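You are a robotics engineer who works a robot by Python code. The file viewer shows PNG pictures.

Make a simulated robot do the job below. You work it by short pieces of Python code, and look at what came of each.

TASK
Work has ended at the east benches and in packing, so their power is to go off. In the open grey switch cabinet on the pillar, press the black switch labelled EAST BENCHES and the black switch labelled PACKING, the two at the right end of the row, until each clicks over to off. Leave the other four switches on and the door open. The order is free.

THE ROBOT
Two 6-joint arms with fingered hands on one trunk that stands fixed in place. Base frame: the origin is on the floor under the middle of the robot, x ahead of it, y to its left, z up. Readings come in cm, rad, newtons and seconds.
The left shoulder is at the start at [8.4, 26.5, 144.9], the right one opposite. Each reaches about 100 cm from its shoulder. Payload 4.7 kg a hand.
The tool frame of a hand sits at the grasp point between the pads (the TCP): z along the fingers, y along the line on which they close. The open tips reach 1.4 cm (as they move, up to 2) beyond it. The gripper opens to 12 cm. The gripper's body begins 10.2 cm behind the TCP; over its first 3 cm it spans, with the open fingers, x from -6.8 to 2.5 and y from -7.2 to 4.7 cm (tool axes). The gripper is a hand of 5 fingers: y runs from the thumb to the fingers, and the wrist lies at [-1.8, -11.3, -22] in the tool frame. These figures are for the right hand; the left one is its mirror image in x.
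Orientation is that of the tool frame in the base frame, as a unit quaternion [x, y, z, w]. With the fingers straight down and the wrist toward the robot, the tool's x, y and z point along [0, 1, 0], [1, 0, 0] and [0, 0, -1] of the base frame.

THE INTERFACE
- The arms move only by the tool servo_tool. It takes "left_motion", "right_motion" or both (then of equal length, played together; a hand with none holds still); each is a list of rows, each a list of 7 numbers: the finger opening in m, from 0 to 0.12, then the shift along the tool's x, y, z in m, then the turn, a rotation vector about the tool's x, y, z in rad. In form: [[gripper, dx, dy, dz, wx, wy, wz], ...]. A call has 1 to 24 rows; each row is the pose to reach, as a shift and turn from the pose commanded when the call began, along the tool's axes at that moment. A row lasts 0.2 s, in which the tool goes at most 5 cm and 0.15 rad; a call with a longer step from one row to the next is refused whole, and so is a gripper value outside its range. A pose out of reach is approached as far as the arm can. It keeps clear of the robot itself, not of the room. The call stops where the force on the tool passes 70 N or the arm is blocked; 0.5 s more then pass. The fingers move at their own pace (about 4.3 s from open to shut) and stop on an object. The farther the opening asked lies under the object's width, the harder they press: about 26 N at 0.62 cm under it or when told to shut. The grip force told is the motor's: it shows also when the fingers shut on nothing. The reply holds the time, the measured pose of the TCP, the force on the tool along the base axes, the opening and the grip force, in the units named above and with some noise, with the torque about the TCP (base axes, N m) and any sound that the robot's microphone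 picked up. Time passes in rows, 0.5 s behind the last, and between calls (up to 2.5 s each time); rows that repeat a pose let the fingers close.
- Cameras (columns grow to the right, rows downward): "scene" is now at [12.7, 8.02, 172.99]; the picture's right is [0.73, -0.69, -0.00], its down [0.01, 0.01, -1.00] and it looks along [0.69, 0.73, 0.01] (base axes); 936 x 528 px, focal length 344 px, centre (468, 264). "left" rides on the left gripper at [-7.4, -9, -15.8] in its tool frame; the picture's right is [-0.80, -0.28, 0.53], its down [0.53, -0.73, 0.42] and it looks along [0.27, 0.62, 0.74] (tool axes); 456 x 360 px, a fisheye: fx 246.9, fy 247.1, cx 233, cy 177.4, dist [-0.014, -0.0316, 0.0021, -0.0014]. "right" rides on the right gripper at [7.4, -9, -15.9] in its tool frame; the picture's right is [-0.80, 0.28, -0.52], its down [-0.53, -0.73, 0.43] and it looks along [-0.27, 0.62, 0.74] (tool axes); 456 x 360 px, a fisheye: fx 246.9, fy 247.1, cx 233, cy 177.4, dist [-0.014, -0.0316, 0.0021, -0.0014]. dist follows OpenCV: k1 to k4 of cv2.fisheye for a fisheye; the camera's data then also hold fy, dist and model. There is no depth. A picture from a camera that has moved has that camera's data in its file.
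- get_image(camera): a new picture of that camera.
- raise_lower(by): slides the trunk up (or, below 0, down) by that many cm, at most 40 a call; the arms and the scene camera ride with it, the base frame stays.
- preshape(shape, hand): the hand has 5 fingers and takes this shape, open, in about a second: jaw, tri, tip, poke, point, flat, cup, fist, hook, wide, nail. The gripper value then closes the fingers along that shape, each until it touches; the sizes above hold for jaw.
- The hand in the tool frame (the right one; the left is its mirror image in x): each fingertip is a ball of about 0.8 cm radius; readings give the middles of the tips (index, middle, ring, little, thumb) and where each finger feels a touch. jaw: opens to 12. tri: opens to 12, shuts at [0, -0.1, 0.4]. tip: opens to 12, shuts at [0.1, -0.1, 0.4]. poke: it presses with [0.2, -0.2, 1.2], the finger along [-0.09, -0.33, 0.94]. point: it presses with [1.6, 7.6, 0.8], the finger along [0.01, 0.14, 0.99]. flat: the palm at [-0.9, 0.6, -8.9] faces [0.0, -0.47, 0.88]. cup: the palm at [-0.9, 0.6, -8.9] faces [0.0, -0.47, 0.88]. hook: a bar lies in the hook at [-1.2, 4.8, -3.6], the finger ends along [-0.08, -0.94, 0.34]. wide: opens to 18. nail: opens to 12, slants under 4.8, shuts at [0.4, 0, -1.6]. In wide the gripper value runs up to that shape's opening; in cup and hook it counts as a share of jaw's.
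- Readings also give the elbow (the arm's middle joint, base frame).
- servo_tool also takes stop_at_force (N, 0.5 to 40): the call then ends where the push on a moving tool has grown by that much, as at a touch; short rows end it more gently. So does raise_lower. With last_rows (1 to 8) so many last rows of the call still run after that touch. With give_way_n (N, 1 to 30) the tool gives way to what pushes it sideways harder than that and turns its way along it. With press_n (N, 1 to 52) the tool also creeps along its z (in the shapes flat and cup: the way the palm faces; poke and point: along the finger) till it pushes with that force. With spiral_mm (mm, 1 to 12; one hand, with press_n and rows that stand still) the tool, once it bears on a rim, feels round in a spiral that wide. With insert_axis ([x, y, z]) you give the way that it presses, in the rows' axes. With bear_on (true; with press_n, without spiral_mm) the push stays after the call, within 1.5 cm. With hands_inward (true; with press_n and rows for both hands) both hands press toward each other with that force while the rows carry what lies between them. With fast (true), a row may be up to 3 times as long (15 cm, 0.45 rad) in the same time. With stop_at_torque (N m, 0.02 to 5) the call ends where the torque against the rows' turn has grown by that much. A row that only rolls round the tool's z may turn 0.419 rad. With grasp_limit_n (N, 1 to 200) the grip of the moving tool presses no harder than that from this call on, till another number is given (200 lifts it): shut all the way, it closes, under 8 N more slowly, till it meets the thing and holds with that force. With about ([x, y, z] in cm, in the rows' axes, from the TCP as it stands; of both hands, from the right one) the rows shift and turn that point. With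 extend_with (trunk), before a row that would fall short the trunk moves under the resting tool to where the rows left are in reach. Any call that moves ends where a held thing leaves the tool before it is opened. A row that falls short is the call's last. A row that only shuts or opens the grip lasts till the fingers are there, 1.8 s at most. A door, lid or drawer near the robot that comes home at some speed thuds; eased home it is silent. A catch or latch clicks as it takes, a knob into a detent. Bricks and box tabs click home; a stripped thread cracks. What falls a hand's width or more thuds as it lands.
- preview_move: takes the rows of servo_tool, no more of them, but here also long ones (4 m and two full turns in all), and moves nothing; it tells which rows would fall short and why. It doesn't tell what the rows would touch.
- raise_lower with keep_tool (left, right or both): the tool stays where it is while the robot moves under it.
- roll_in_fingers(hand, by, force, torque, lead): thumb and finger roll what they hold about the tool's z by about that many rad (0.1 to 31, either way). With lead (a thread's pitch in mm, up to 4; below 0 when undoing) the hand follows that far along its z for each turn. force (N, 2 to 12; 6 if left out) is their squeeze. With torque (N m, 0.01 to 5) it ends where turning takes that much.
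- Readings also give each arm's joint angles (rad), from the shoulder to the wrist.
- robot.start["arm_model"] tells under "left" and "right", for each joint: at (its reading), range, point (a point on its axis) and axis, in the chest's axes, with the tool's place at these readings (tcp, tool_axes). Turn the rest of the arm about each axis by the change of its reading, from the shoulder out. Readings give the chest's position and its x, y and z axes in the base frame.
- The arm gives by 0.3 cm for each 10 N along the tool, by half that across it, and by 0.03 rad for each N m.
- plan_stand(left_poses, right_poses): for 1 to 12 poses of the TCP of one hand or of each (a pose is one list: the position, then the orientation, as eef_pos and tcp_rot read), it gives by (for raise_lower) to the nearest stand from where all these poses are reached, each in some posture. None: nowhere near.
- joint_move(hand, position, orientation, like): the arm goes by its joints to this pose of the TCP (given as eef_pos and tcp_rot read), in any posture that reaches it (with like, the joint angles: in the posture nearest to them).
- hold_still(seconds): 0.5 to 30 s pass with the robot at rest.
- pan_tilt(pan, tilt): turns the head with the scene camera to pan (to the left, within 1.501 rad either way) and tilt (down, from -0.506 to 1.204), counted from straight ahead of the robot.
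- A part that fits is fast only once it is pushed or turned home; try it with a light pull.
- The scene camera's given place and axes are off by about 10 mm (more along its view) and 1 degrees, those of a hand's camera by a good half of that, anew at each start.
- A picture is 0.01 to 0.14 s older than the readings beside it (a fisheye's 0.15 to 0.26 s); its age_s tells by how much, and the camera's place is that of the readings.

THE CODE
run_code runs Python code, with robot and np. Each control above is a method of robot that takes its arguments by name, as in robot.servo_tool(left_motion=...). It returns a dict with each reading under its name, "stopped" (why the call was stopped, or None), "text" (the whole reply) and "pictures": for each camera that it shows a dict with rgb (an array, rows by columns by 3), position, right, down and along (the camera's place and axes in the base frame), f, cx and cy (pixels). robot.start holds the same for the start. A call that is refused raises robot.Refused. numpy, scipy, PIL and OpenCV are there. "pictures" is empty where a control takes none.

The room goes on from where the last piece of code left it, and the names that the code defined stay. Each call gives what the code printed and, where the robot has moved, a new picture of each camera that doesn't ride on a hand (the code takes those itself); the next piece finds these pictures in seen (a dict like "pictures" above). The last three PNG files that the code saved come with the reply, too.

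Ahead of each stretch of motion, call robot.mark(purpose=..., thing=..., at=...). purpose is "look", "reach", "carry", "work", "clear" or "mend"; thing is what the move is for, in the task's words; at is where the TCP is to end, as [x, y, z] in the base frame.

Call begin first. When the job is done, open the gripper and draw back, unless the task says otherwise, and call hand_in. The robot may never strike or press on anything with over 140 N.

Request:
begin()

```text
The code runs in /workdir/runs/start0.
time_s: 0.0
left_eef_pos: [34.93, 47.89, 170.74]
left_tcp_rot: [0.707, 0.708, 0.0, 0.0]
left_wrist_force: [0.2, 0.6, -0.4]
left_torque: [0.02, -0.04, -0.01]
left_opening: 11.97
left_finger_force: 0.1
left_shape: jaw
left_fingertips: [[-0.68, 6.79, 0.38], [1.31, 6.8, 0.48], [3.28, 6.88, 0.0], [5.11, 6.67, -2.2], [-0.03, -6.92, 0.35]]
left_joint angles: [0.684, 2.405, 0.0, 1.698, 2.339, -1.496, 0.278]
left_elbow: [-2.93, 56.07, 174.01]
right_eef_pos: [70.88, 1.14, 175.54]
right_tcp_rot: [0.707, 0.707, -0.002, 0.0]
right_wrist_force: [0.3, 0.9, -0.3]
right_torque: [-0.01, 0.02, -0.02]
right_opening: 11.95
right_finger_force: 0.0
right_shape: jaw
right_fingertips: [[0.73, 6.8, 0.36], [-1.23, 6.78, 0.45], [-3.35, 6.83, 0.05], [-5.03, 6.7, -2.18], [0.02, -6.85, 0.29]]
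right_joint angles: [2.208, 0.182, 0.0, 0.442, 0.25, -1.941, 0.4]
right_elbow: [41.13, -12.47, 173.0]
trunk travel left (down, up): [-92.1, 1.9]
chest position: [0.43, 0.34, 144.56]
chest axes: [[1.0, -0.0002, -0.0031], [0.0002, 1.0, -0.0023], [0.0031, 0.0023, 1.0]]
head pan, tilt: [0.817, -0.016]
at 0 s; pictures: scene
```

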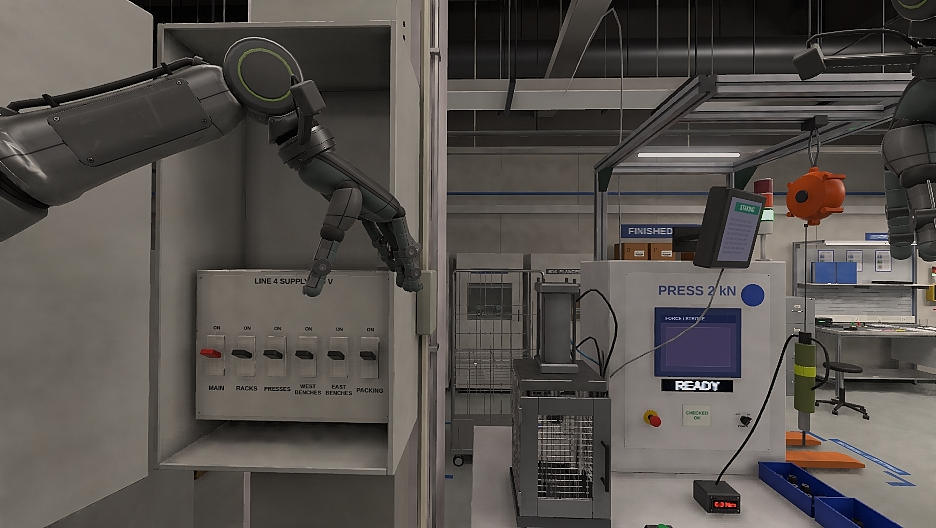

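```python
import numpy as np, cv2
from PIL import Image
print(robot.start.keys())
print(robot.start['arm_model'])
s=robot.get_image(camera='scene'); 
print(s['text'])
p=s['pictures']['scene']
print({k:v for k,v in p.items() if k!='rgb'})
S0=p
Image.fromarray(p['rgb']).crop((170,250,450,450)).resize((1400,1000),Image.LANCZOS).save('a.png')
l=robot.get_image(camera='left')['pictures']['left']
print({k:v for k,v in l.items() if k!='rgb'})
L0=l
Image.fromarray(l['rgb']).resize((1368,1080),Image.LANCZOS).save('l.png')
r=robot.get_image(camera='right')['pictures']['right']
R0=r
Image.fromarray(r['rgb']).resize((912,720),Image.LANCZOS).save('r.png')
```

```text
dict_keys(['stopped', 'text', 'time_s', 'left_eef_pos', 'left_tcp_rot', 'left_wrist_force', 'left_torque', 'left_opening', 'left_finger_force', 'left_shape', 'left_fingertips', 'left_joint angles', 'left_elbow', 'right_eef_pos', 'right_tcp_rot', 'right_wrist_force', 'right_torque', 'right_opening', 'right_finger_force', 'right_shape', 'right_fingertips', 'right_joint angles', 'right_elbow', 'trunk travel left (down, up)', 'chest position', 'chest axes', 'head pan, tilt', 'pictures', 'arm_model'])
{'left': {'at': [0.68347, 2.40471, 0.0, 1.69751, 2.33909, -1.49592, 0.27786], 'range': [[-1.15192, 2.96706], [-0.40143, 2.56563], [0.0, 0.0], [0.03491, 2.51327], [-2.86234, 2.86234], [-2.00713, 2.00713], [-3.00197, 3.00197]], 'point': [[6.56, 18.8, 0.1], [7.97, 26.21, 0.6], [3.83, 35.23, 8.69], [-3.33, 55.67, 29.54], [4.38, 54.98, 37.25], [22.3, 48.87, 48.78], [25.63, 48.89, 44.41]], 'axis': [[0.0009, -0.9547, -0.2977], [0.7736, -0.188, 0.6052], [0.0, 0.0, 0.0], [0.5451, 0.6845, -0.4841], [-0.8082, 0.2755, -0.5204], [-0.2185, -0.961, -0.1694], [-0.6058, -0.0025, 0.7956]], 'slides': [False, False, False, False, False, False, False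], 'tcp': [33.75, 47.16, 26.8], 'tool_axes': [[0.0003, 1.0, 0.0034], [1.0, -0.0003, 0.005], [0.005, 0.0034, -1.0]]}, 'right': {'at': [2.20819, 0.18082, 0.0, 0.44244, 0.25028, -1.94133, 0.4002], 'range': [[-1.15192, 2.96706], [-0.40143, 2.56563], [0.0, 0.0], [0.03491, 2.51327], [-2.86234, 2.86234], [-2.00713, 2.00713], [-3.00197, 3.00197]], 'point': [[6.56, -19.46, 0.01], [8.34, -25.97, 3.4], [18.54, -22.29, 10.22], [40.41, -12.95, 28.62], [48.1, -9.48, 35.56], [58.39, -1.5, 53.5], [61.72, -1.48, 49.12]], 'axis': [[-0.0009, -0.956, 0.2933], [0.5974, -0.2358, -0.7665], [0.0, 0.0, 0.0], [0.0944, -0.9285, 0.3592], [0.4639, 0.3603, 0.8093], [0.3097, -0.9219, 0.2329], [0.6057, 0.0025, -0.7957]], 'slides': [False, False, False, False, False, False, False], 'tcp': [69.84, 0.36, 31.53], 'tool_axes': [[0.0004, 1.0, 0.0034], [1.0, -0.0004, 0.0049], [0.0049, 0.0034, -1.0]]}}
taken
{'position': array([ 12.7 ,   8.02, 172.99]), 'right': array([ 7.284e-01, -6.852e-01, -7.000e-04]), 'down': array([ 0.0072,  0.0086, -0.9999]), 'along': array([0.6851, 0.7283, 0.0112]), 'f': 344.2, 'cx': 468.0, 'cy': 264.0, 'age_s': 0.034}
{'position': array([ 25.79,  40.6 , 186.62]), 'right': array([-0.2807, -0.8028, -0.526 ]), 'down': array([-0.7324,  0.5333, -0.4232]), 'along': array([ 0.6203,  0.2664, -0.7378]), 'f': 246.9, 'cx': 233.0, 'cy': 177.4, 'fy': 247.1, 'dist': array([-0.014 , -0.0316,  0.0021, -0.0014]), 'model': 'fisheye', 'age_s': 0.198}
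at 0 s; pictures: a.png, l.png, r.png
```

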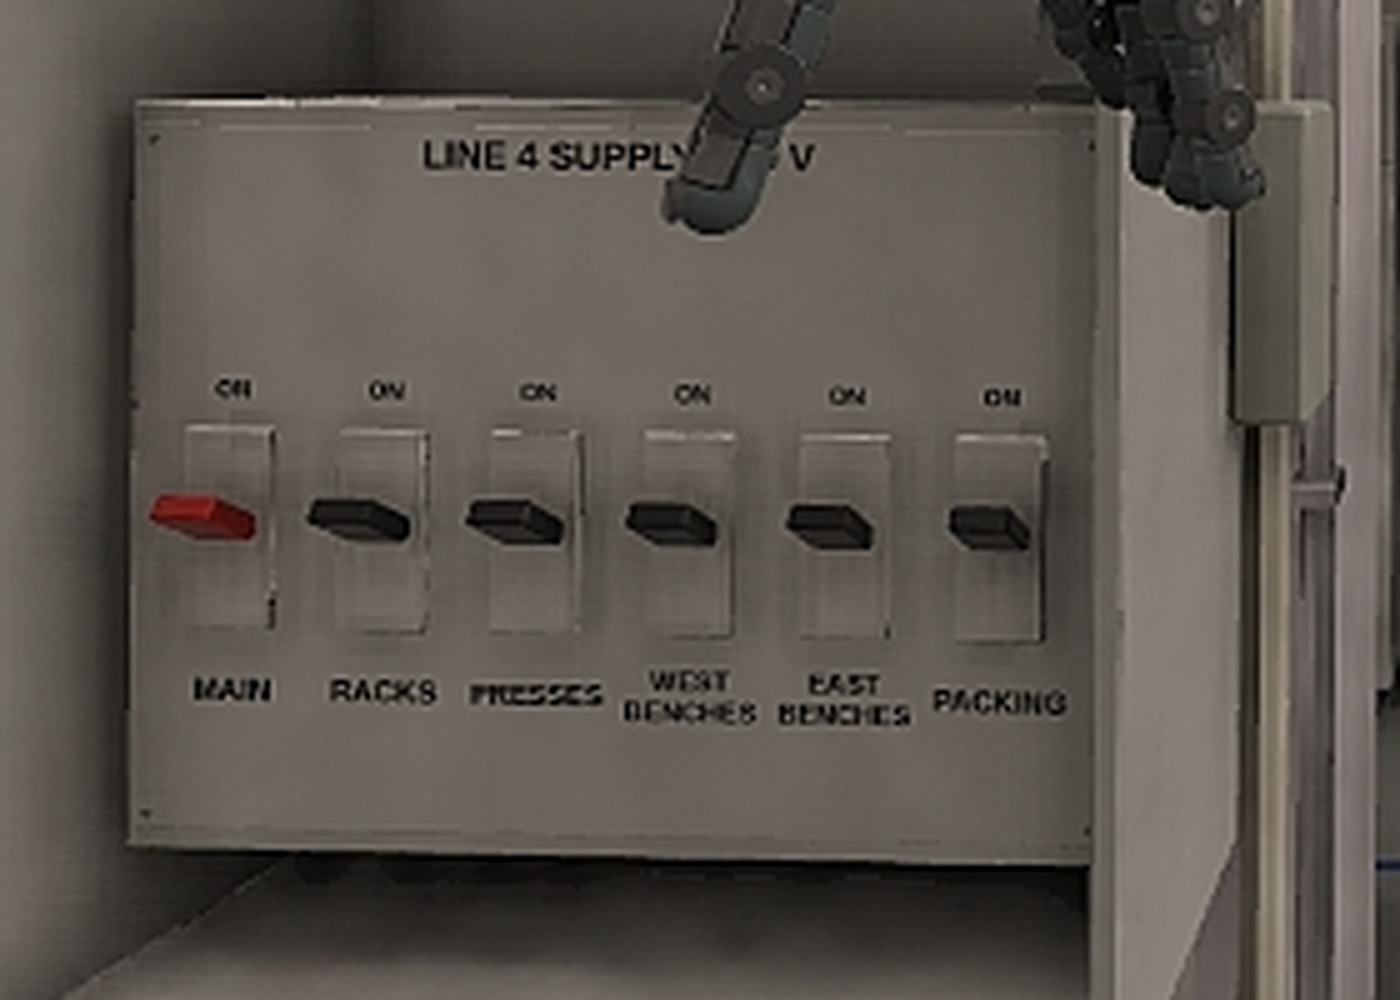

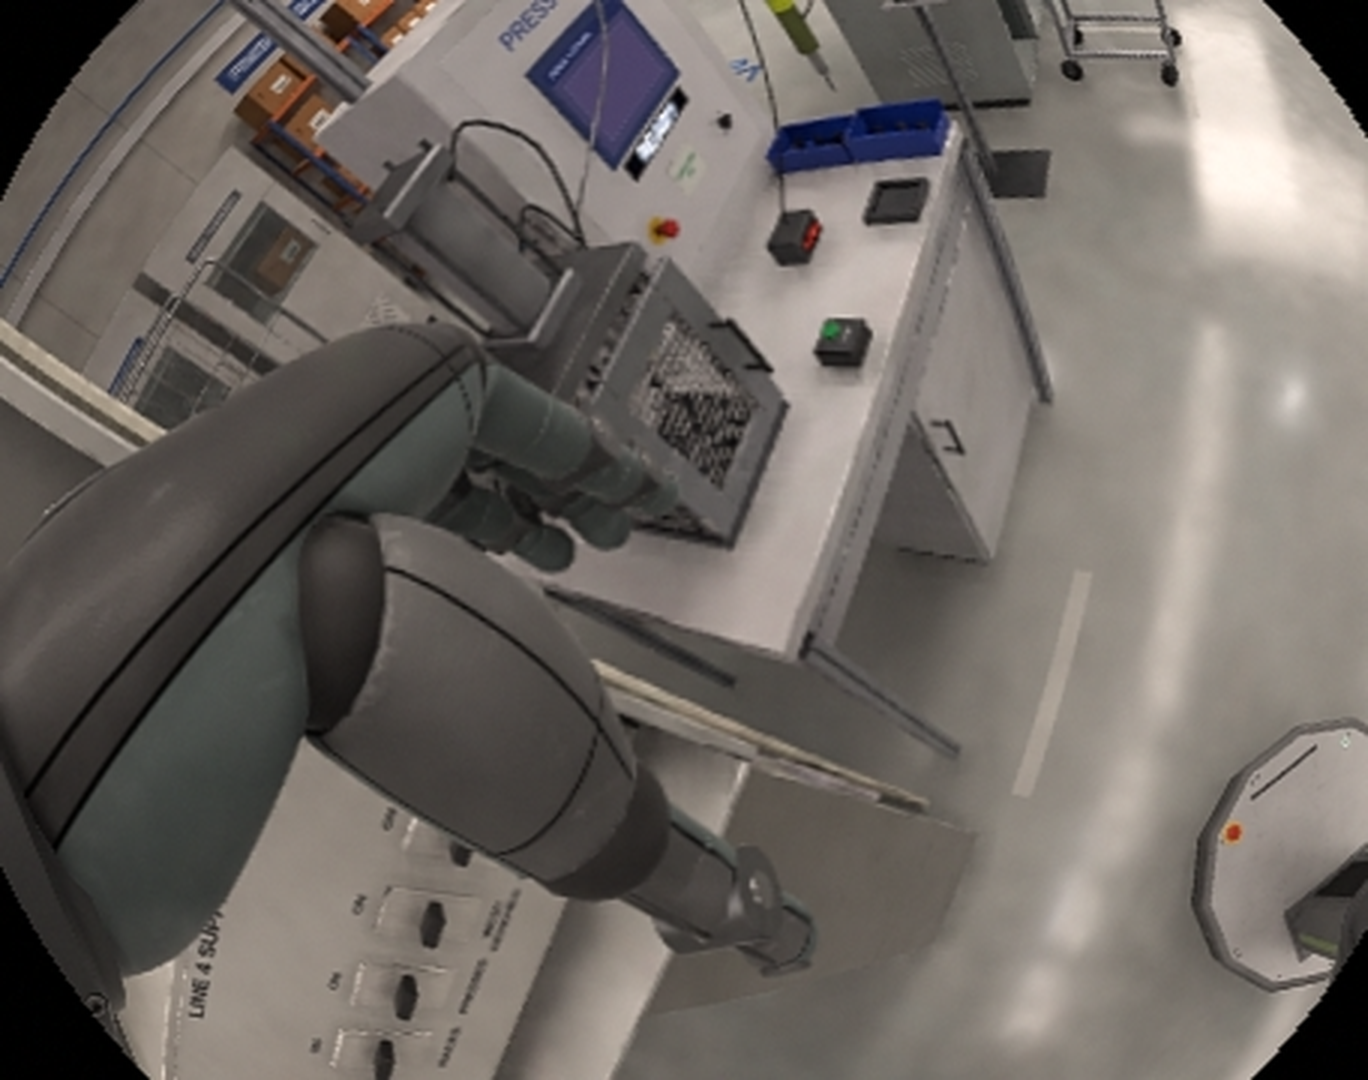

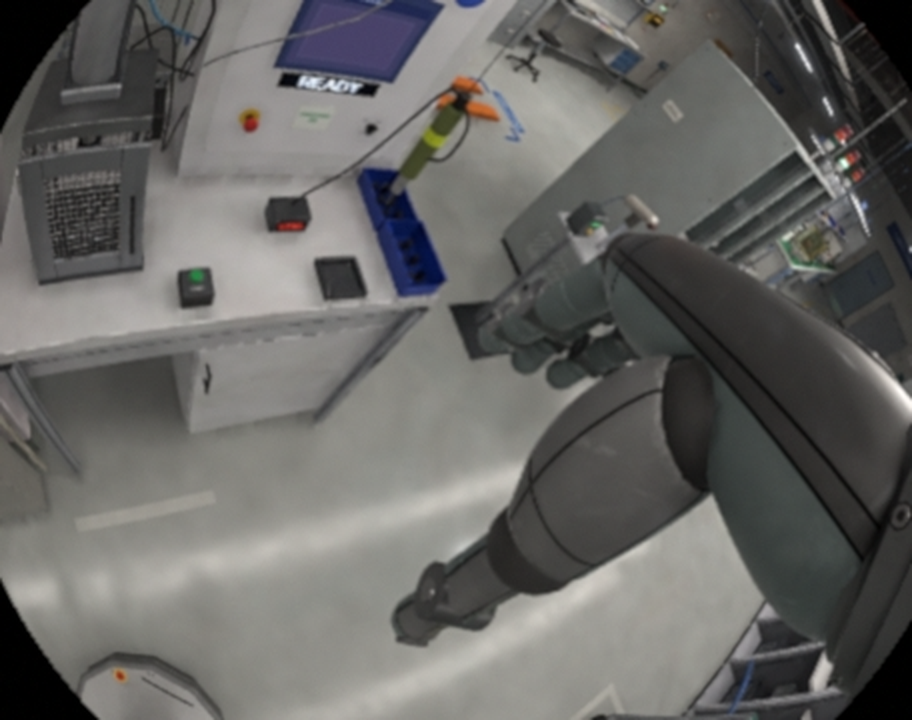

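```python
def avg(cam,n=6):
    ps=[robot.get_image(camera=cam)['pictures'][cam] for _ in range(n)]
    p=dict(ps[-1]); p['rgb']=np.mean([q['rgb'].astype(float) for q in ps],0).round().astype(np.uint8); return p
def crop(p,box,k,fn,gain=1.0,step=10):
    x0,y0,x1,y1=box
    im=np.clip(p['rgb'][y0:y1,x0:x1].astype(float)*gain,0,255).astype(np.uint8)
    im=cv2.resize(im,None,fx=k,fy=k,interpolation=cv2.INTER_CUBIC)
    for x in range((x0//step+1)*step,x1,step):
        X=int((x-x0+0.5)*k); cv2.line(im,(X,0),(X,8),(255,255,0),1); cv2.putText(im,str(x),(X-12,20),0,0.4,(255,255,0),1)
    for y in range((y0//step+1)*step,y1,step):
        Y=int((y-y0+0.5)*k); cv2.line(im,(0,Y),(8,Y),(255,255,0),1); cv2.putText(im,str(y),(10,Y+4),0,0.4,(255,255,0),1)
    Image.fromarray(im).save(fn)
def ray(p,u,v):
    if p.get('model')=='fisheye':
        K=np.array([[p['f'],0,p['cx']],[0,p['fy'],p['cy']],[0,0,1]])
        xd=(u-p['cx'])/p['f']; yd=(v-p['cy'])/p['fy']; td=np.hypot(xd,yd); k=p['dist']; t=td
        for _ in range(30):
            f=t*(1+k[0]*t**2+k[1]*t**4+k[2]*t**6+k[3]*t**8)-td
            df=1+3*k[0]*t**2+5*k[1]*t**4+7*k[2]*t**6+9*k[3]*t**8
            t-=f/df
        d=np.array([np.sin(t)*xd/td,np.sin(t)*yd/td,np.cos(t)])
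    else:
        d=np.array([(u-p['cx'])/p['f'],(v-p['cy'])/p['f'],1])
    d=d[0]*np.array(p['right'])+d[1]*np.array(p['down'])+d[2]*np.array(p['along'])
    return np.array(p['position'],float),d/np.linalg.norm(d)
def proj(p,X):
    d=np.array(X,float)-p['position']; x,y,z=d@p['right'],d@p['down'],d@p['along']
    if p.get('model')=='fisheye':
        r=np.hypot(x,y); t=np.arctan2(r,z); k=p['dist']; td=t*(1+k[0]*t**2+k[1]*t**4+k[2]*t**6+k[3]*t**8)
        return np.array([p['cx']+p['f']*td*x/r,p['cy']+p['fy']*td*y/r])
    return np.array([p['cx']+p['f']*x/z,p['cy']+p['f']*y/z])
def tri(rays):
    A=np.zeros((3,3));b=np.zeros(3)
    for o,d in rays:
        M=np.eye(3)-np.outer(d,d);A+=M;b+=M@o
    X=np.linalg.solve(A,b)
    return X,[round(float(np.linalg.norm(np.cross(X-o,d))),2) for o,d in rays]
S0=avg('scene');L0=avg('left')
crop(S0,(190,310,400,410),7,'a.png',1.4)
crop(L0,(50,240,200,360),9,'l.png',1.2)
crop(S0,(130,0,470,528),2,'b.png',1.4,step=20)
print(robot.get_image(camera='scene').keys())
```

```text
dict_keys(['stopped', 'text', 'taken', 'pictures'])
at 0 s; pictures: a.png, l.png, b.png
```

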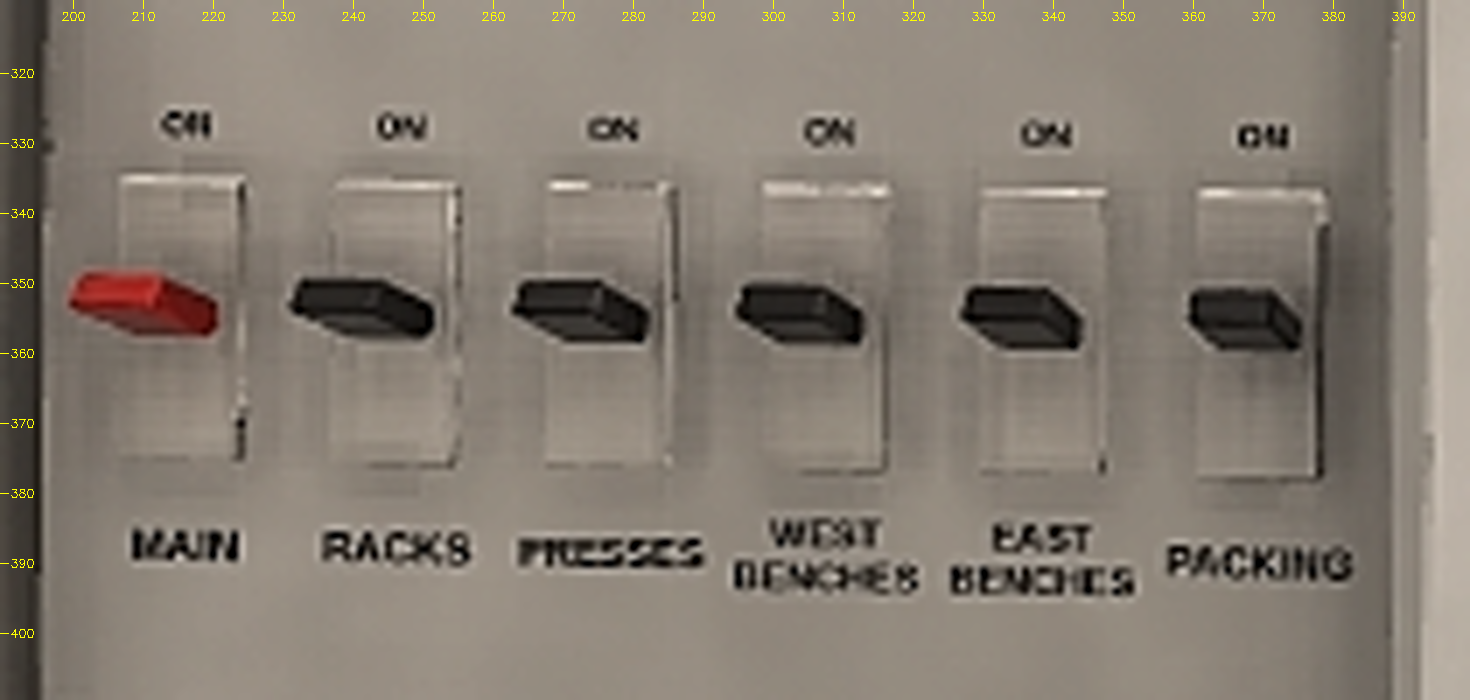

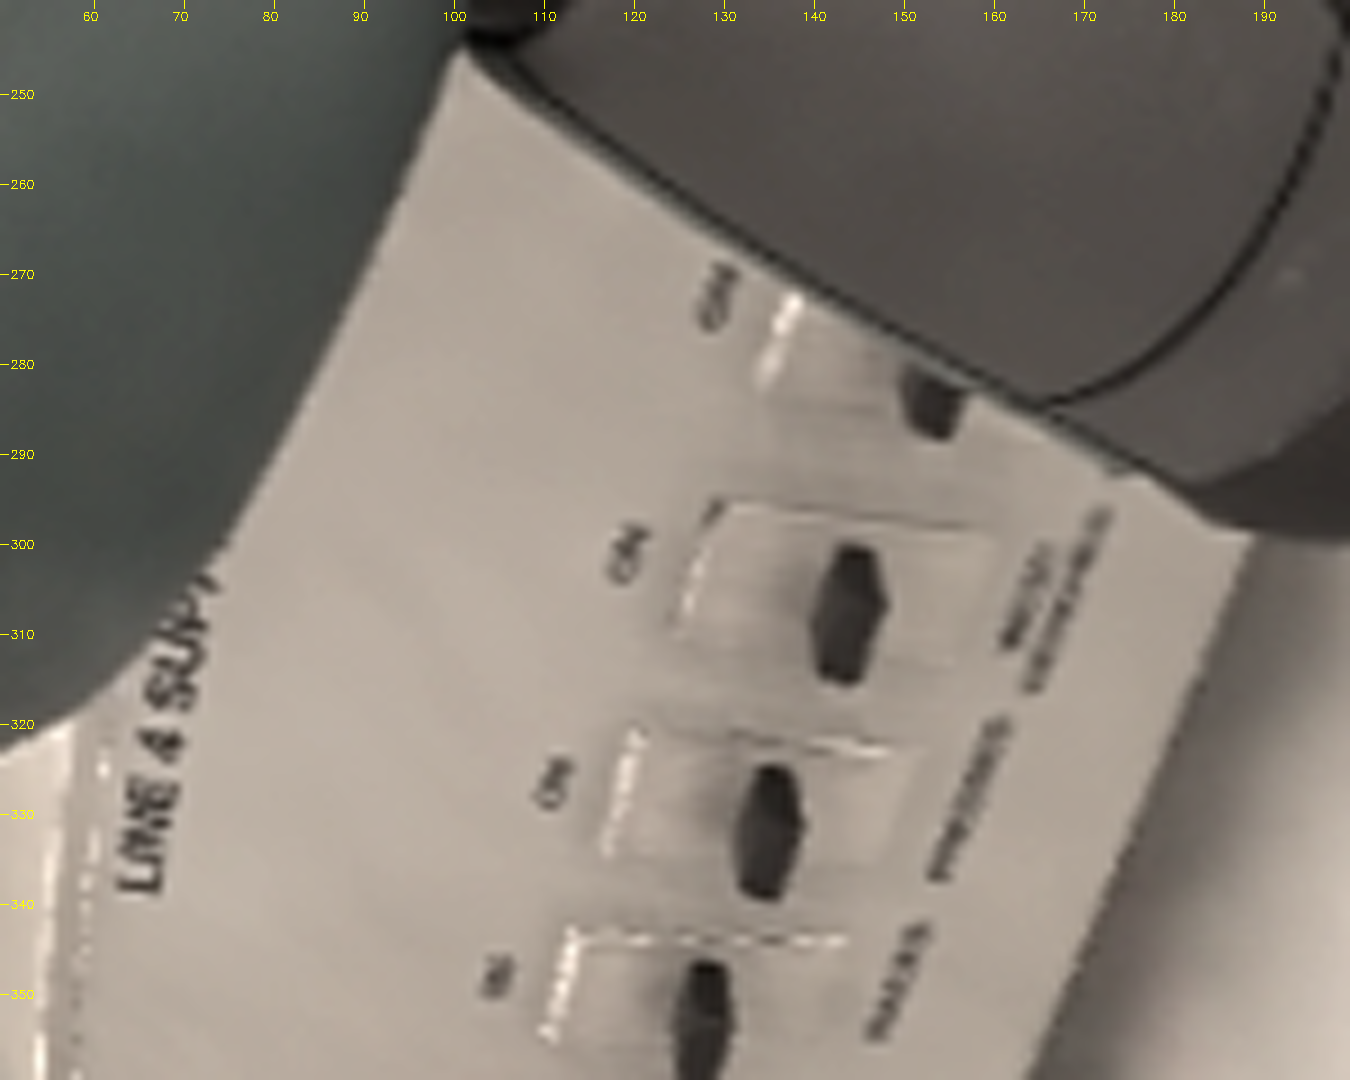

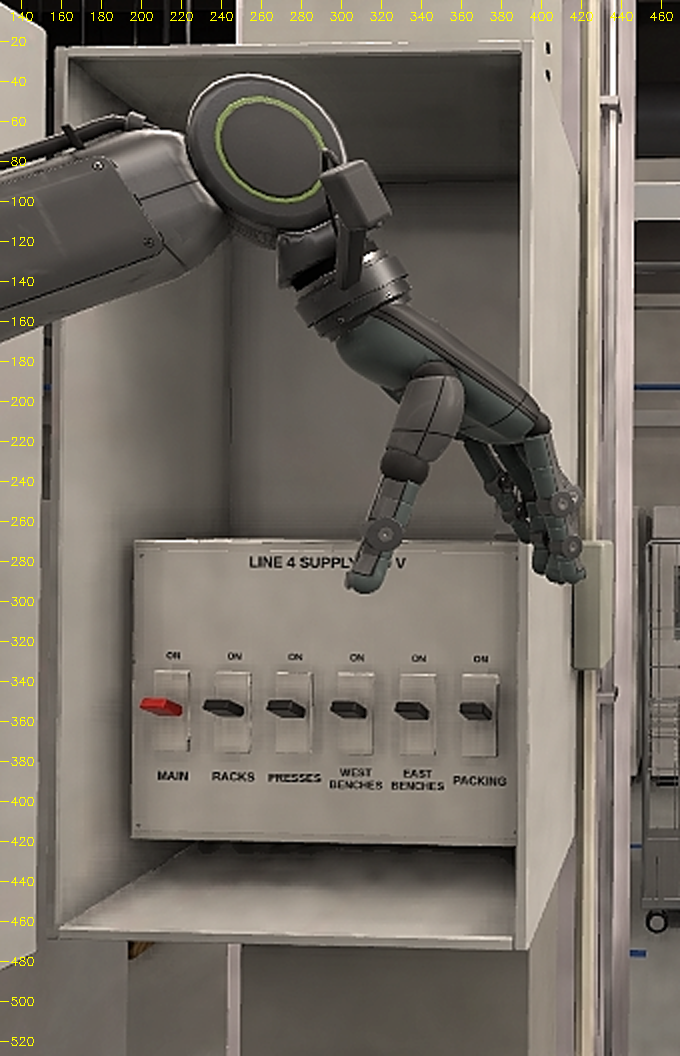

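```python
def sc(X,Y): return (190+X/7-0.5,310+Y/7-0.5)
def lc(X,Y): return (50+X/9-0.5,240+Y/9-0.5)
pairs={'ON2':(sc(402,127),lc(497,977)),'ON3':(sc(614,130),lc(553,783)),'ON4':(sc(829,132),lc(628,555)),'ON5':(sc(1046,134),lc(717,297)),
'RACKS':(sc(397,549),lc(897,982)),'PRESSES':(sc(611,553),lc(969,800)),'WEST':(sc(825,534),lc(1028,597)),'BENCH':(sc(825,578),lc(1067,600)),
'tip4':(sc(783,300),lc(843,642)),'tip3':(sc(558,296),lc(765,862)),
'L':((255,283.5),lc(158,892))}
P={}
for k,(a,b) in pairs.items():
    X,e=tri([ray(S0,*a),ray(L0,*b)]);P[k]=X;print(k,X.round(2),e)
# vanishing directions
def plane_n(p,a,b):
    n=np.cross(ray(p,*a)[1],ray(p,*b)[1]);return n/np.linalg.norm(n)
for nm,a,b in [('top',(158.5,23),(394,19.5)),('bot',(158,468),(392,473.5)),('panelbot',(196,418.5),(386,422.5)),('floor-left',(160,463),(224,421.5)),('right-bot',(393,473),(416,422)),('top-left',(164,27),(205,58))]:
    n=plane_n(S0,a,b); d=np.cross(n,[0,0,1]); d/=np.linalg.norm(d); print(nm,d.round(3),np.degrees(np.arctan2(d[1],d[0])))
```

```text
ON2 [ 28.51  88.03 160.89] [0.88, 0.88]
ON3 [ 32.81  83.47 160.96] [0.87, 0.87]
ON4 [ 37.07  78.73 161.09] [0.87, 0.87]
ON5 [ 41.35  74.2  161.21] [0.87, 0.87]
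RACKS [ 28.47  87.76 149.05] [0.93, 0.93]
PRESSES [ 32.81  83.11 149.16] [0.97, 0.97]
WEST [ 37.11  78.67 149.87] [0.99, 0.99]
BENCH [ 37.09  78.6  148.67] [0.99, 0.99]
tip4 [ 35.34  77.23 156.92] [0.82, 0.82]
tip3 [ 30.98  81.62 156.89] [0.86, 0.86]
L [ 29.62  87.46 169.65] [0.77, 0.77]
top [ 0.715 -0.699  0.   ] -44.36945896097129
bot [-0.7    0.714  0.   ] 134.45006161736407
panelbot [-0.695  0.719  0.   ] 134.00871127464137
floor-left [-0.67  -0.742  0.   ] -132.0735447711875
right-bot [-0.721 -0.693  0.   ] -136.16311861415164
top-left [ 0.715  0.699 -0.   ] 44.33260562848016
at 0 s; pictures: none, as the robot has not moved
```

```python
from scipy.spatial.transform import Rotation as Rot
yaw=np.radians(44.4)
N=np.array([np.cos(yaw),np.sin(yaw),0]);U=np.array([np.sin(yaw),-np.cos(yaw),0]);Z=np.array([0,0,1.])
C=np.array([U,N,Z])  # base->cab
for k in P: print(k,(C@P[k]).round(1))
crop(L0,(170,200,340,360),7,'l.png',1.2)
st=robot.start
for h in ['left','right']:
    R=Rot.from_quat(st[h+'_tcp_rot']).as_matrix();t=np.array(st[h+'_eef_pos'])
    print(h,'tcp',(C@t).round(1),'elbow',(C@st[h+'_elbow']).round(1))
    for f in st[h+'_fingertips']:
        X=t+R@f;print(h,proj(S0,X).round(1),proj(L0 if h=='left' else R0,X).round(1))
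crop(S0,(290,230,440,310),9,'a.png',1.8)
crop(S0,(870,190,936,280),9,'b.png',1.8)
```

```text
ON2 [-42.9  82.  160.9]
ON3 [-36.7  81.8 161. ]
ON4 [-30.3  81.6 161.1]
ON5 [-24.1  81.5 161.2]
RACKS [-42.8  81.7 149.1]
PRESSES [-36.4  81.6 149.2]
WEST [-30.2  81.6 149.9]
BENCH [-30.2  81.5 148.7]
tip4 [-30.5  79.3 156.9]
tip3 [-36.6  79.2 156.9]
L [-41.8  82.4 169.7]
left tcp [ -9.8  58.5 170.7] elbow [-42.1  37.1 174. ]
left [427.3 286.6] [220.1 164.3]
left [419.1 286.7] [204.8 175.8]
left [411.9 283. ] [186.8 183.7]
left [403.9 268.2] [158.8 186. ]
left [327.3 290.6] [263.1 308.7]
right tcp [ 48.8  51.4 175.5] elbow [ 37.7  20.7 173. ]
right [910.9 248.9] [246.5 165.7]
right [939.2 249. ] [261.7 177.2]
right [972.1 244.4] [280.4 186.4]
right [1000.3  222.1] [307.8 187.1]
right [947.8 241.6] [205.6 311.2]
at 0 s; pictures: l.png, a.png, b.png
```

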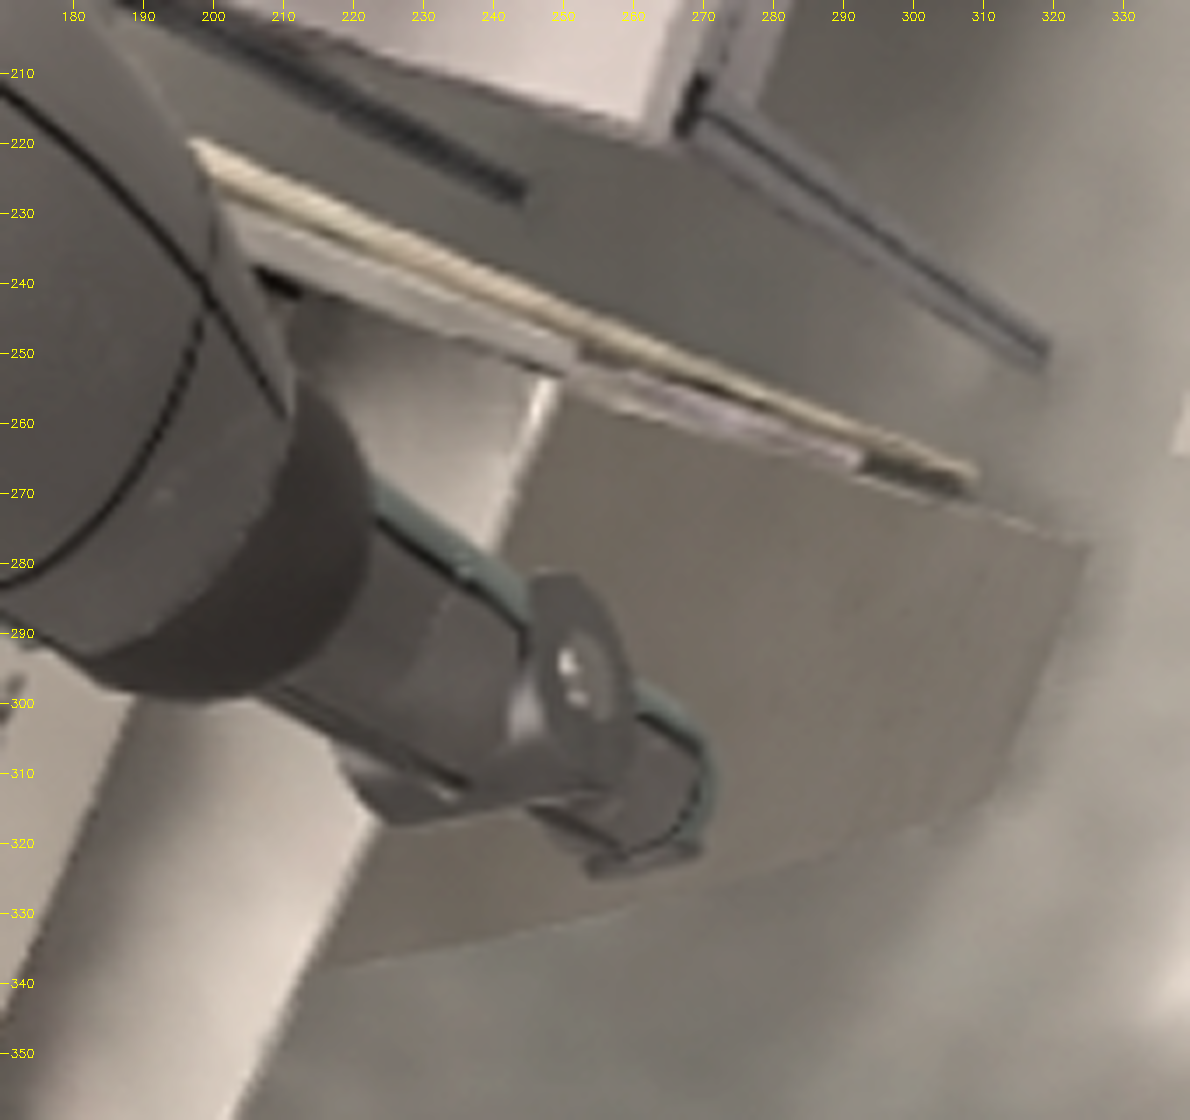

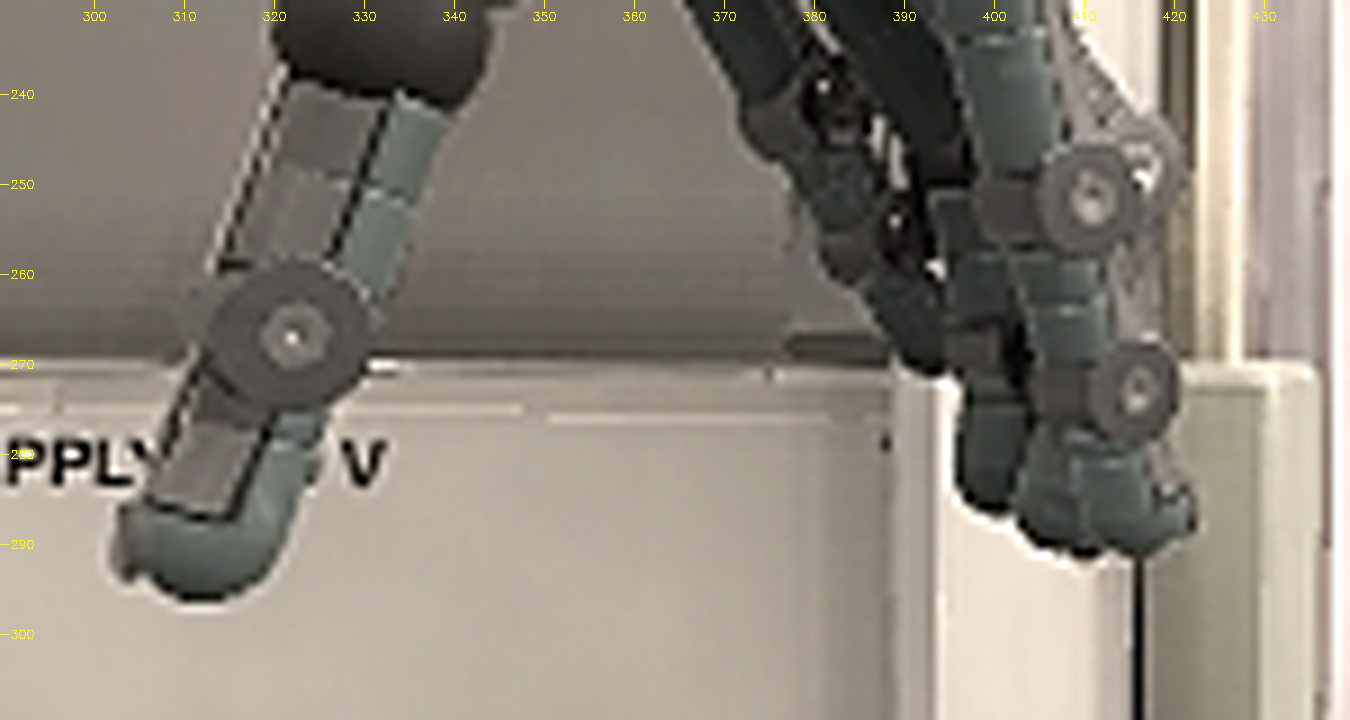

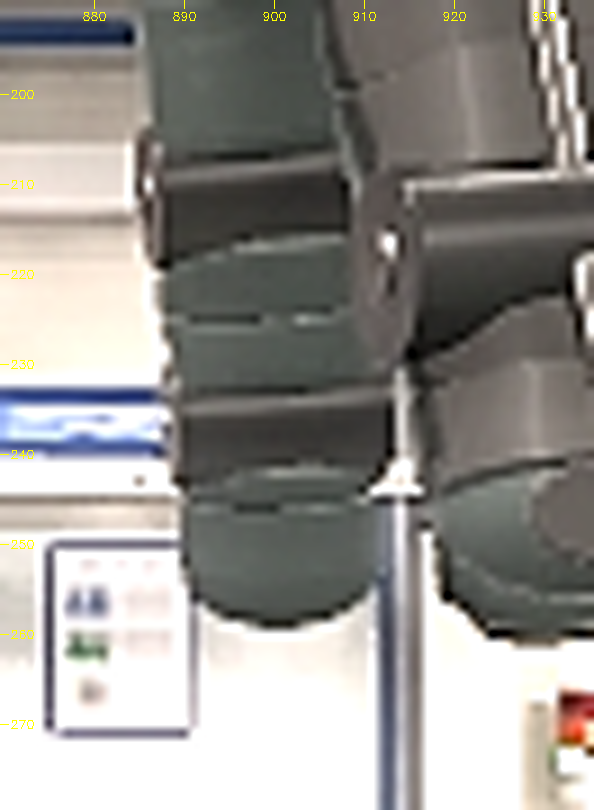

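```python
from scipy.optimize import least_squares
def corr(p,x):
    q=dict(p);M=np.array([p['right'],p['down'],p['along']]).T
    q['position']=np.array(p['position'])+M@x[:3]
    M2=M@Rot.from_rotvec(x[3:6]).as_matrix()
    q['right'],q['down'],q['along']=M2.T
    return q
def tips(st,h):
    R=Rot.from_quat(st[h+'_tcp_rot']).as_matrix();t=np.array(st[h+'_eef_pos']);return [t+R@f for f in st[h+'_fingertips']]
tl=tips(st,'left');tr=tips(st,'right')
known=[(S0,'s',tl[4],(312.5,289),1),(S0,'s',tl[0],(415.5,285.7),1),(S0,'s',tl[1],(408,285.7),1.5),(S0,'s',tl[2],(400.5,281.5),1),(S0,'s',tl[3],(393,266),1.5),(S0,'s',tr[0],(900.5,251.5),2),
(L0,'l',tl[4],(262,311),3),(L0,'l',tl[2],(183.5,183),2),(L0,'l',tl[1],(202.5,175),2)]
obs={k:[(S0,'s',a),(L0,'l',b)] for k,(a,b) in pairs.items() if k not in ('L',)}
obs['cornerBR']=[(S0,'s',(391,472)),(L0,'l',(250,253))]
def BA(obs,known,verbose=True):
    keys=list(obs)
    X0=[tri([ray(p,*uv) for p,c,uv in obs[k]])[0] for k in keys]
    def res(x):
        cs={'s':x[:6],'l':x[6:12]};r=[]
        r+=list(x[:3]/np.array([0.8,0.8,1.3]))+list(x[3:6]/0.013)+list(x[6:9]/0.45)+list(x[9:12]/0.008)
        for p,c,X,uv,sg in known: r+=list((proj(corr(p,cs[c]),X)-uv)/sg)
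        for i,k in enumerate(keys):
            X=x[12+3*i:15+3*i]
            for p,c,uv in obs[k]: r+=list((proj(corr(p,cs[c]),X)-uv)/0.7)
        return np.array(r)
    sol=least_squares(res,np.r_[np.zeros(12),np.ravel(X0)])
    cov=np.linalg.inv(sol.jac.T@sol.jac);x=sol.x
    out={k:x[12+3*i:15+3*i] for i,k in enumerate(keys)}
    if verbose:
        print('cost',sol.cost,x[:12].round(3))
        for i,k in enumerate(keys):
            cv=C@cov[12+3*i:15+3*i,12+3*i:15+3*i]@C.T
            print(k,(C@out[k]).round(2),np.sqrt(np.diag(cv)).round(2))
    return out,x[:6],x[6:12]
P,xs,xl=BA(obs,known)
S=corr(S0,xs)
def onN(p,uv,n):
    o,d=ray(p,*uv);t=(n-o@N)/(d@N);return C@(o+t*d)
for nm,a,b in [('top',(158.5,23),(394,19.5)),('bot',(158,468),(392,473.5)),('panelbot',(196,418.5),(386,422.5))]:
    n=plane_n(S,a,b); d=np.cross(n,[0,0,1]); d/=np.linalg.norm(d); print(nm,d.round(3),np.degrees(np.arctan2(d[1],d[0])))
npan=P['ON5']@N; nf=P['cornerBR']@N
for nm,uv in [('TL',(158.5,23)),('TR',(394,19.5)),('BL',(158,468)),('BR',(392,473.5)),('Rin',(388.5,350)),('Rout',(393,350))]: print(nm,onN(S,uv,nf).round(1))
for nm,uv in [('pTL',(197,270)),('pBL',(196,418.5)),('screwL',(200.5,277.5)),('screwR',(388,278.5)),('ON1',sc(186,124)),('ON6',sc(1263,136))]: print(nm,onN(S,uv,npan).round(1))
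nt=P['tip4']@N
for nm,uv in [('tip5',sc(1007,302)),('tip6',sc(1230,305))]: print(nm,onN(S,uv,nt).round(1))
```

```text
cost 5.145004878732909 [ 0.959 -0.088  0.601 -0.005  0.01  -0.007  0.149  0.063  0.282  0.003
  0.001 -0.003]
ON2 [-41.38  81.72 160.72] [0.75 0.87 0.39]
ON3 [-35.44  81.91 160.67] [0.61 0.82 0.38]
ON4 [-29.34  81.99 160.67] [0.48 0.77 0.36]
ON5 [-23.26  82.24 160.64] [0.36 0.71 0.34]
RACKS [-41.43  81.81 148.85] [0.74 0.85 0.56]
PRESSES [-35.32  81.89 148.81] [0.61 0.8  0.53]
WEST [-29.29  82.06 149.39] [0.48 0.75 0.5 ]
BENCH [-29.25  82.   148.18] [0.48 0.75 0.52]
tip4 [-29.41  79.6  156.56] [0.45 0.67 0.38]
tip3 [-35.4   79.33 156.66] [0.57 0.72 0.4 ]
cornerBR [-11.2   75.69 136.74] [0.23 0.6  0.59]
top [ 0.701 -0.713  0.   ] -45.49854277373534
bot [-0.701  0.713  0.   ] 134.49845276217886
panelbot [-0.698  0.716  0.   ] 134.26921786453866
TL [-54.1  75.7 216.8]
TR [-11.2  75.7 216.8]
BL [-53.3  75.7 136.5]
BR [-10.9  75.7 136.5]
Rin [-11.7  75.7 158.2]
Rout [-10.9  75.7 158.2]
pTL [-52.   82.2 172. ]
pBL [-51.9  82.2 142.5]
screwL [-51.3  82.2 170.5]
screwR [-13.6  82.2 170.6]
ON1 [-48.   82.2 160.6]
ON6 [-17.1  82.2 160.7]
tip5 [-23.2  79.6 156.6]
tip6 [-17.1  79.6 156.6]
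at 0 s; pictures: none, as the robot has not moved
```

```python
def onZ(p,uv,z):
    o,d=ray(p,*uv);t=(z-o[2])/d[2];return C@(o+t*d)
print('door',onZ(S,(148,475),136.5).round(1),onZ(S,(45,527),136.5).round(1))
am=robot.start['arm_model']['left']
def FK(q,st=robot.start):
    Rm=np.eye(3);t=np.zeros(3);pts=[]
    for i in range(7):
        p=np.array(am['point'][i]);a=np.array(am['axis'][i])
        pts.append(Rm@p+t)
        if np.linalg.norm(a)>0:
            Ri=Rot.from_rotvec(a/np.linalg.norm(a)*(q[i]-am['at'][i])).as_matrix()
            t=t+Rm@(p-Ri@p);Rm=Rm@Ri
    Cm=np.array(st['chest axes']).T;c=np.array(st['chest position'])
    return c+Cm@(Rm@am['tcp']+t),Cm@Rm@np.array(am['tool_axes']).T,[c+Cm@p for p in pts]
def IK(t,Rm,q0):
    idx=[0,1,3,4,5,6]
    def f(x):
        q=np.zeros(7);q[idx]=x;a,b,_=FK(q);return np.r_[a-t,30*Rot.from_matrix(b@Rm.T).as_rotvec()]
    s=least_squares(f,np.array(q0)[idx]);q=np.zeros(7);q[idx]=s.x;return q,s.cost
def ori(a,dyaw=0):
    a=np.radians(a);y_=yaw+np.radians(dyaw);n=np.array([np.cos(y_),np.sin(y_),0])
    z=np.cos(a)*n-np.sin(a)*Z;y=np.sin(a)*n+np.cos(a)*Z
    return np.array([np.cross(y,z),y,z]).T
ball=np.array([-1.6,7.5,0.0])
t0=np.array(st['left_eef_pos']);Rs=Rot.from_quat(st['left_tcp_rot']).as_matrix()
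print('ball now',(C@(t0+Rs@ball)).round(1))
for a,dy in [(50,0),(60,0),(65,0),(60,-10),(55,-10)]:
    Rm=ori(a,dy);q=am['at']
    for tgt in [(-17.2,75,160),(-17.2,80.3,155),(-23.2,80.3,155),(-23.2,72,160)]:
        t=C.T@tgt-Rm@ball;q,c=IK(t,Rm,q);pts=FK(q)[2]
        print(a,dy,tgt,q.round(2),round(c,3),'elbow',(C@pts[3]).round(0),'wrist',(C@pts[5]).round(0))
```

```text
door [-53.   73.6 136.5] [-55.9  61.5 136.5]
ball now [ -3.4  62.7 170.7]
50 0 (-17.2, 75, 160) [ 0.74  1.92  0.    2.57  1.02 -2.09  1.55] 40.164 elbow [-41.  53. 161.] wrist [ -9.  45. 166.]
50 0 (-17.2, 80.3, 155) [ 0.35  1.92  0.    2.51  0.73 -1.92  1.65] 48.885 elbow [-40.  54. 160.] wrist [ -8.  51. 159.]
50 0 (-23.2, 80.3, 155) [ 0.32  1.92  0.    2.52  0.72 -2.01  1.66] 105.773 elbow [-40.  54. 160.] wrist [ -8.  51. 158.]
50 0 (-23.2, 72, 160) [ 0.94  1.92  0.    2.7   1.22 -2.29  1.61] 80.527 elbow [-41.  53. 162.] wrist [-11.  39. 166.]
60 0 (-17.2, 75, 160) [ 0.86  1.92  0.    2.38  1.23 -2.07  1.39] 34.231 elbow [-41.  53. 162.] wrist [-10.  47. 172.]
60 0 (-17.2, 80.3, 155) [ 0.54  1.92  0.    2.34  1.03 -1.89  1.46] 46.652 elbow [-40.  53. 161.] wrist [ -8.  54. 167.]
60 0 (-23.2, 80.3, 155) [ 0.56  1.92  0.    2.28  1.04 -1.96  1.39] 101.634 elbow [-41.  53. 161.] wrist [ -9.  55. 168.]
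60 0 (-23.2, 72, 160) [ 1.04  1.92  0.    2.45  1.37 -2.26  1.4 ] 73.126 elbow [-41.  52. 162.] wrist [-12.  42. 174.]
65 0 (-17.2, 75, 160) [ 0.89  1.92  0.    2.29  1.31 -2.07  1.32] 29.703 elbow [-41.  53. 162.] wrist [-11.  48. 175.]
65 0 (-17.2, 80.3, 155) [ 0.59  1.92  0.    2.24  1.14 -1.88  1.36] 42.697 elbow [-41.  53. 161.] wrist [ -9.  55. 170.]
65 0 (-23.2, 80.3, 155) [ 0.62  1.92  0.    2.15  1.15 -1.95  1.25] 93.906 elbow [-41.  53. 161.] wrist [-10.  57. 172.]
65 0 (-23.2, 72, 160) [ 1.06  1.92  0.    2.32  1.42 -2.26  1.3 ] 66.518 elbow [-41.  52. 162.] wrist [-13.  44. 177.]
60 -10 (-17.2, 75, 160) [ 0.9   1.92  0.    2.31  1.29 -1.99  1.24] 67.998 elbow [-41.  53. 162.] wrist [-11.  48. 175.]
60 -10 (-17.2, 80.3, 155) [ 0.57  1.92  0.    2.27  1.08 -1.79  1.3 ] 86.649 elbow [-41.  53. 161.] wrist [ -9.  55. 169.]
60 -10 (-23.2, 80.3, 155) [ 0.61  1.92  0.    2.15  1.12 -1.85  1.17] 155.354 elbow [-41.  53. 161.] wrist [-10.  57. 172.]
60 -10 (-23.2, 72, 160) [ 1.11  1.92  0.    2.36  1.43 -2.2   1.23] 117.686 elbow [-41.  52. 162.] wrist [-14.  42. 177.]
55 -10 (-17.2, 75, 160) [ 0.86  1.92  0.    2.43  1.19 -2.    1.35] 75.529 elbow [-41.  53. 162.] wrist [-10.  46. 171.]
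55 -10 (-17.2, 80.3, 155) [ 0.48  1.92  0.    2.39  0.93 -1.8   1.45] 92.349 elbow [-40.  54. 161.] wrist [ -8.  53. 164.]
55 -10 (-23.2, 80.3, 155) [ 0.51  1.92  0.    2.35  0.95 -1.88  1.39] 165.715 elbow [-40.  53. 161.] wrist [ -8.  54. 166.]
55 -10 (-23.2, 72, 160) [ 1.09  1.92  0.    2.53  1.38 -2.21  1.38] 127.088 elbow [-41.  52. 162.] wrist [-13.  40. 172.]
at 0 s; pictures: none, as the robot has not moved
```

```python
rng=np.array(am['range'])
tg=[(-17.2,74,160),(-17.2,80.3,159.5),(-17.2,80.3,154.5),(-23.2,80.3,154.5),(-23.2,76,155),(-23.2,74,160)]
for dz in [0,-10,-15,-20,-25,-30]:
  for a in [40,50,60,70]:
    row=[]
    for dy in [0,10,20,30]:
        Rm=ori(a,dy);q=np.array(am['at']);cm=0;mm=9;sm=9;eu=99
        for tgt in tg:
            t=C.T@tgt-Rm@ball-[0,0,dz];q,c=IK(t,Rm,am['at']);cm=max(cm,c)
            m=np.minimum(q-rng[:,0],rng[:,1]-q);m[2]=9;mm=min(mm,m.min());sm=min(sm,abs(q[1]-1.92))
        row.append(f'dy{dy}: c{cm:6.1f} lim{mm:5.2f} sing{sm:4.2f}')
    print(dz,a,' | '.join(row))
```

```text
0 40 dy0: c  93.8 lim-0.32 sing0.00 | dy10: c  50.3 lim-0.32 sing0.00 | dy20: c  20.2 lim-0.36 sing0.00 | dy30: c   3.7 lim-0.41 sing0.00
0 50 dy0: c 105.4 lim-0.22 sing0.00 | dy10: c  57.6 lim-0.28 sing0.00 | dy20: c  24.4 lim-0.33 sing0.00 | dy30: c   5.5 lim-0.38 sing0.00
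0 60 dy0: c 102.8 lim-0.19 sing0.00 | dy10: c  57.9 lim-0.25 sing0.00 | dy20: c  25.7 lim-0.31 sing0.00 | dy30: c   6.5 lim-0.36 sing0.00
0 70 dy0: c  86.9 lim-0.19 sing0.00 | dy10: c  50.5 lim-0.25 sing0.00 | dy20: c  23.5 lim-0.30 sing0.00 | dy30: c   6.8 lim-0.34 sing0.00
-10 40 dy0: c 101.6 lim-0.16 sing0.00 | dy10: c  55.0 lim-0.23 sing0.00 | dy20: c  22.6 lim-0.30 sing0.00 | dy30: c   4.5 lim-0.36 sing0.00
-10 50 dy0: c  84.4 lim-0.16 sing0.00 | dy10: c  45.4 lim-0.23 sing0.00 | dy20: c  17.7 lim-0.30 sing0.00 | dy30: c   2.8 lim-0.36 sing0.00
-10 60 dy0: c  59.8 lim-0.18 sing0.00 | dy10: c  31.8 lim-0.24 sing0.00 | dy20: c  11.3 lim-0.31 sing0.00 | dy30: c   1.0 lim-0.32 sing0.00
-10 70 dy0: c  35.0 lim-0.21 sing0.00 | dy10: c  17.7 lim-0.27 sing0.00 | dy20: c   5.1 lim-0.32 sing0.00 | dy30: c   0.0 lim-0.32 sing0.00
-15 40 dy0: c  83.5 lim-0.09 sing0.00 | dy10: c  44.5 lim-0.17 sing0.00 | dy20: c  17.0 lim-0.24 sing0.00 | dy30: c   2.4 lim-0.31 sing0.00
-15 50 dy0: c  58.5 lim-0.12 sing0.00 | dy10: c  29.9 lim-0.19 sing0.00 | dy20: c   9.7 lim-0.26 sing0.00 | dy30: c   0.5 lim-0.31 sing0.00
-15 60 dy0: c  33.5 lim-0.16 sing0.00 | dy10: c  15.5 lim-0.22 sing0.00 | dy20: c   3.4 lim-0.25 sing0.00 | dy30: c   0.0 lim-0.08 sing0.18
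-15 70 dy0: c  13.7 lim-0.20 sing0.00 | dy10: c   4.8 lim-0.21 sing0.00 | dy20: c   0.2 lim-0.27 sing0.00 | dy30: c   0.0 lim-0.10 sing0.35
-20 40 dy0: c  57.6 lim-0.03 sing0.00 | dy10: c  29.0 lim-0.11 sing0.00 | dy20: c   9.1 lim-0.19 sing0.00 | dy30: c   0.3 lim-0.26 sing0.00
-20 50 dy0: c  32.4 lim-0.07 sing0.00 | dy10: c  14.2 lim-0.14 sing0.00 | dy20: c   2.6 lim-0.20 sing0.00 | dy30: c   0.0 lim-0.11 sing0.25
-20 60 dy0: c  12.6 lim-0.12 sing0.00 | dy10: c   3.7 lim-0.16 sing0.00 | dy20: c   0.0 lim-0.11 sing0.00 | dy30: c   0.0 lim-0.15 sing0.42
-20 70 dy0: c   1.6 lim-0.14 sing0.00 | dy10: c   0.0 lim-0.03 sing0.07 | dy20: c   0.0 lim-0.08 sing0.36 | dy30: c   0.0 lim-0.17 sing0.52
-25 40 dy0: c  31.8 lim 0.03 sing0.00 | dy10: c  13.7 lim-0.05 sing0.00 | dy20: c   2.4 lim-0.12 sing0.00 | dy30: c   0.0 lim-0.12 sing0.27
-25 50 dy0: c  12.0 lim-0.01 sing0.00 | dy10: c   3.1 lim-0.09 sing0.00 | dy20: c   0.0 lim-0.16 sing0.13 | dy30: c   0.0 lim-0.18 sing0.45
-25 60 dy0: c   1.3 lim-0.06 sing0.00 | dy10: c   0.0 lim-0.01 sing0.16 | dy20: c   0.0 lim-0.12 sing0.40 | dy30: c   0.0 lim-0.22 sing0.56
-25 70 dy0: c   0.0 lim 0.01 sing0.29 | dy10: c   0.0 lim-0.08 sing0.42 | dy20: c   0.0 lim-0.17 sing0.53 | dy30: c   0.0 lim-0.24 sing0.64
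-30 40 dy0: c  11.8 lim 0.10 sing0.00 | dy10: c   3.0 lim 0.02 sing0.00 | dy20: c   0.0 lim-0.06 sing0.14 | dy30: c   0.0 lim-0.19 sing0.46
-30 50 dy0: c   1.2 lim 0.04 sing0.00 | dy10: c   0.0 lim-0.03 sing0.19 | dy20: c   0.0 lim-0.15 sing0.43 | dy30: c   0.0 lim-0.25 sing0.59
-30 60 dy0: c   0.0 lim-0.02 sing0.31 | dy10: c   0.0 lim-0.11 sing0.44 | dy20: c   0.0 lim-0.20 sing0.56 | dy30: c   0.0 lim-0.28 sing0.67
-30 70 dy0: c   0.0 lim-0.10 sing0.50 | dy10: c   0.0 lim-0.17 sing0.57 | dy20: c   0.0 lim-0.24 sing0.65 | dy30: c   0.0 lim-0.30 sing0.73
at 0 s; pictures: none, as the robot has not moved
```

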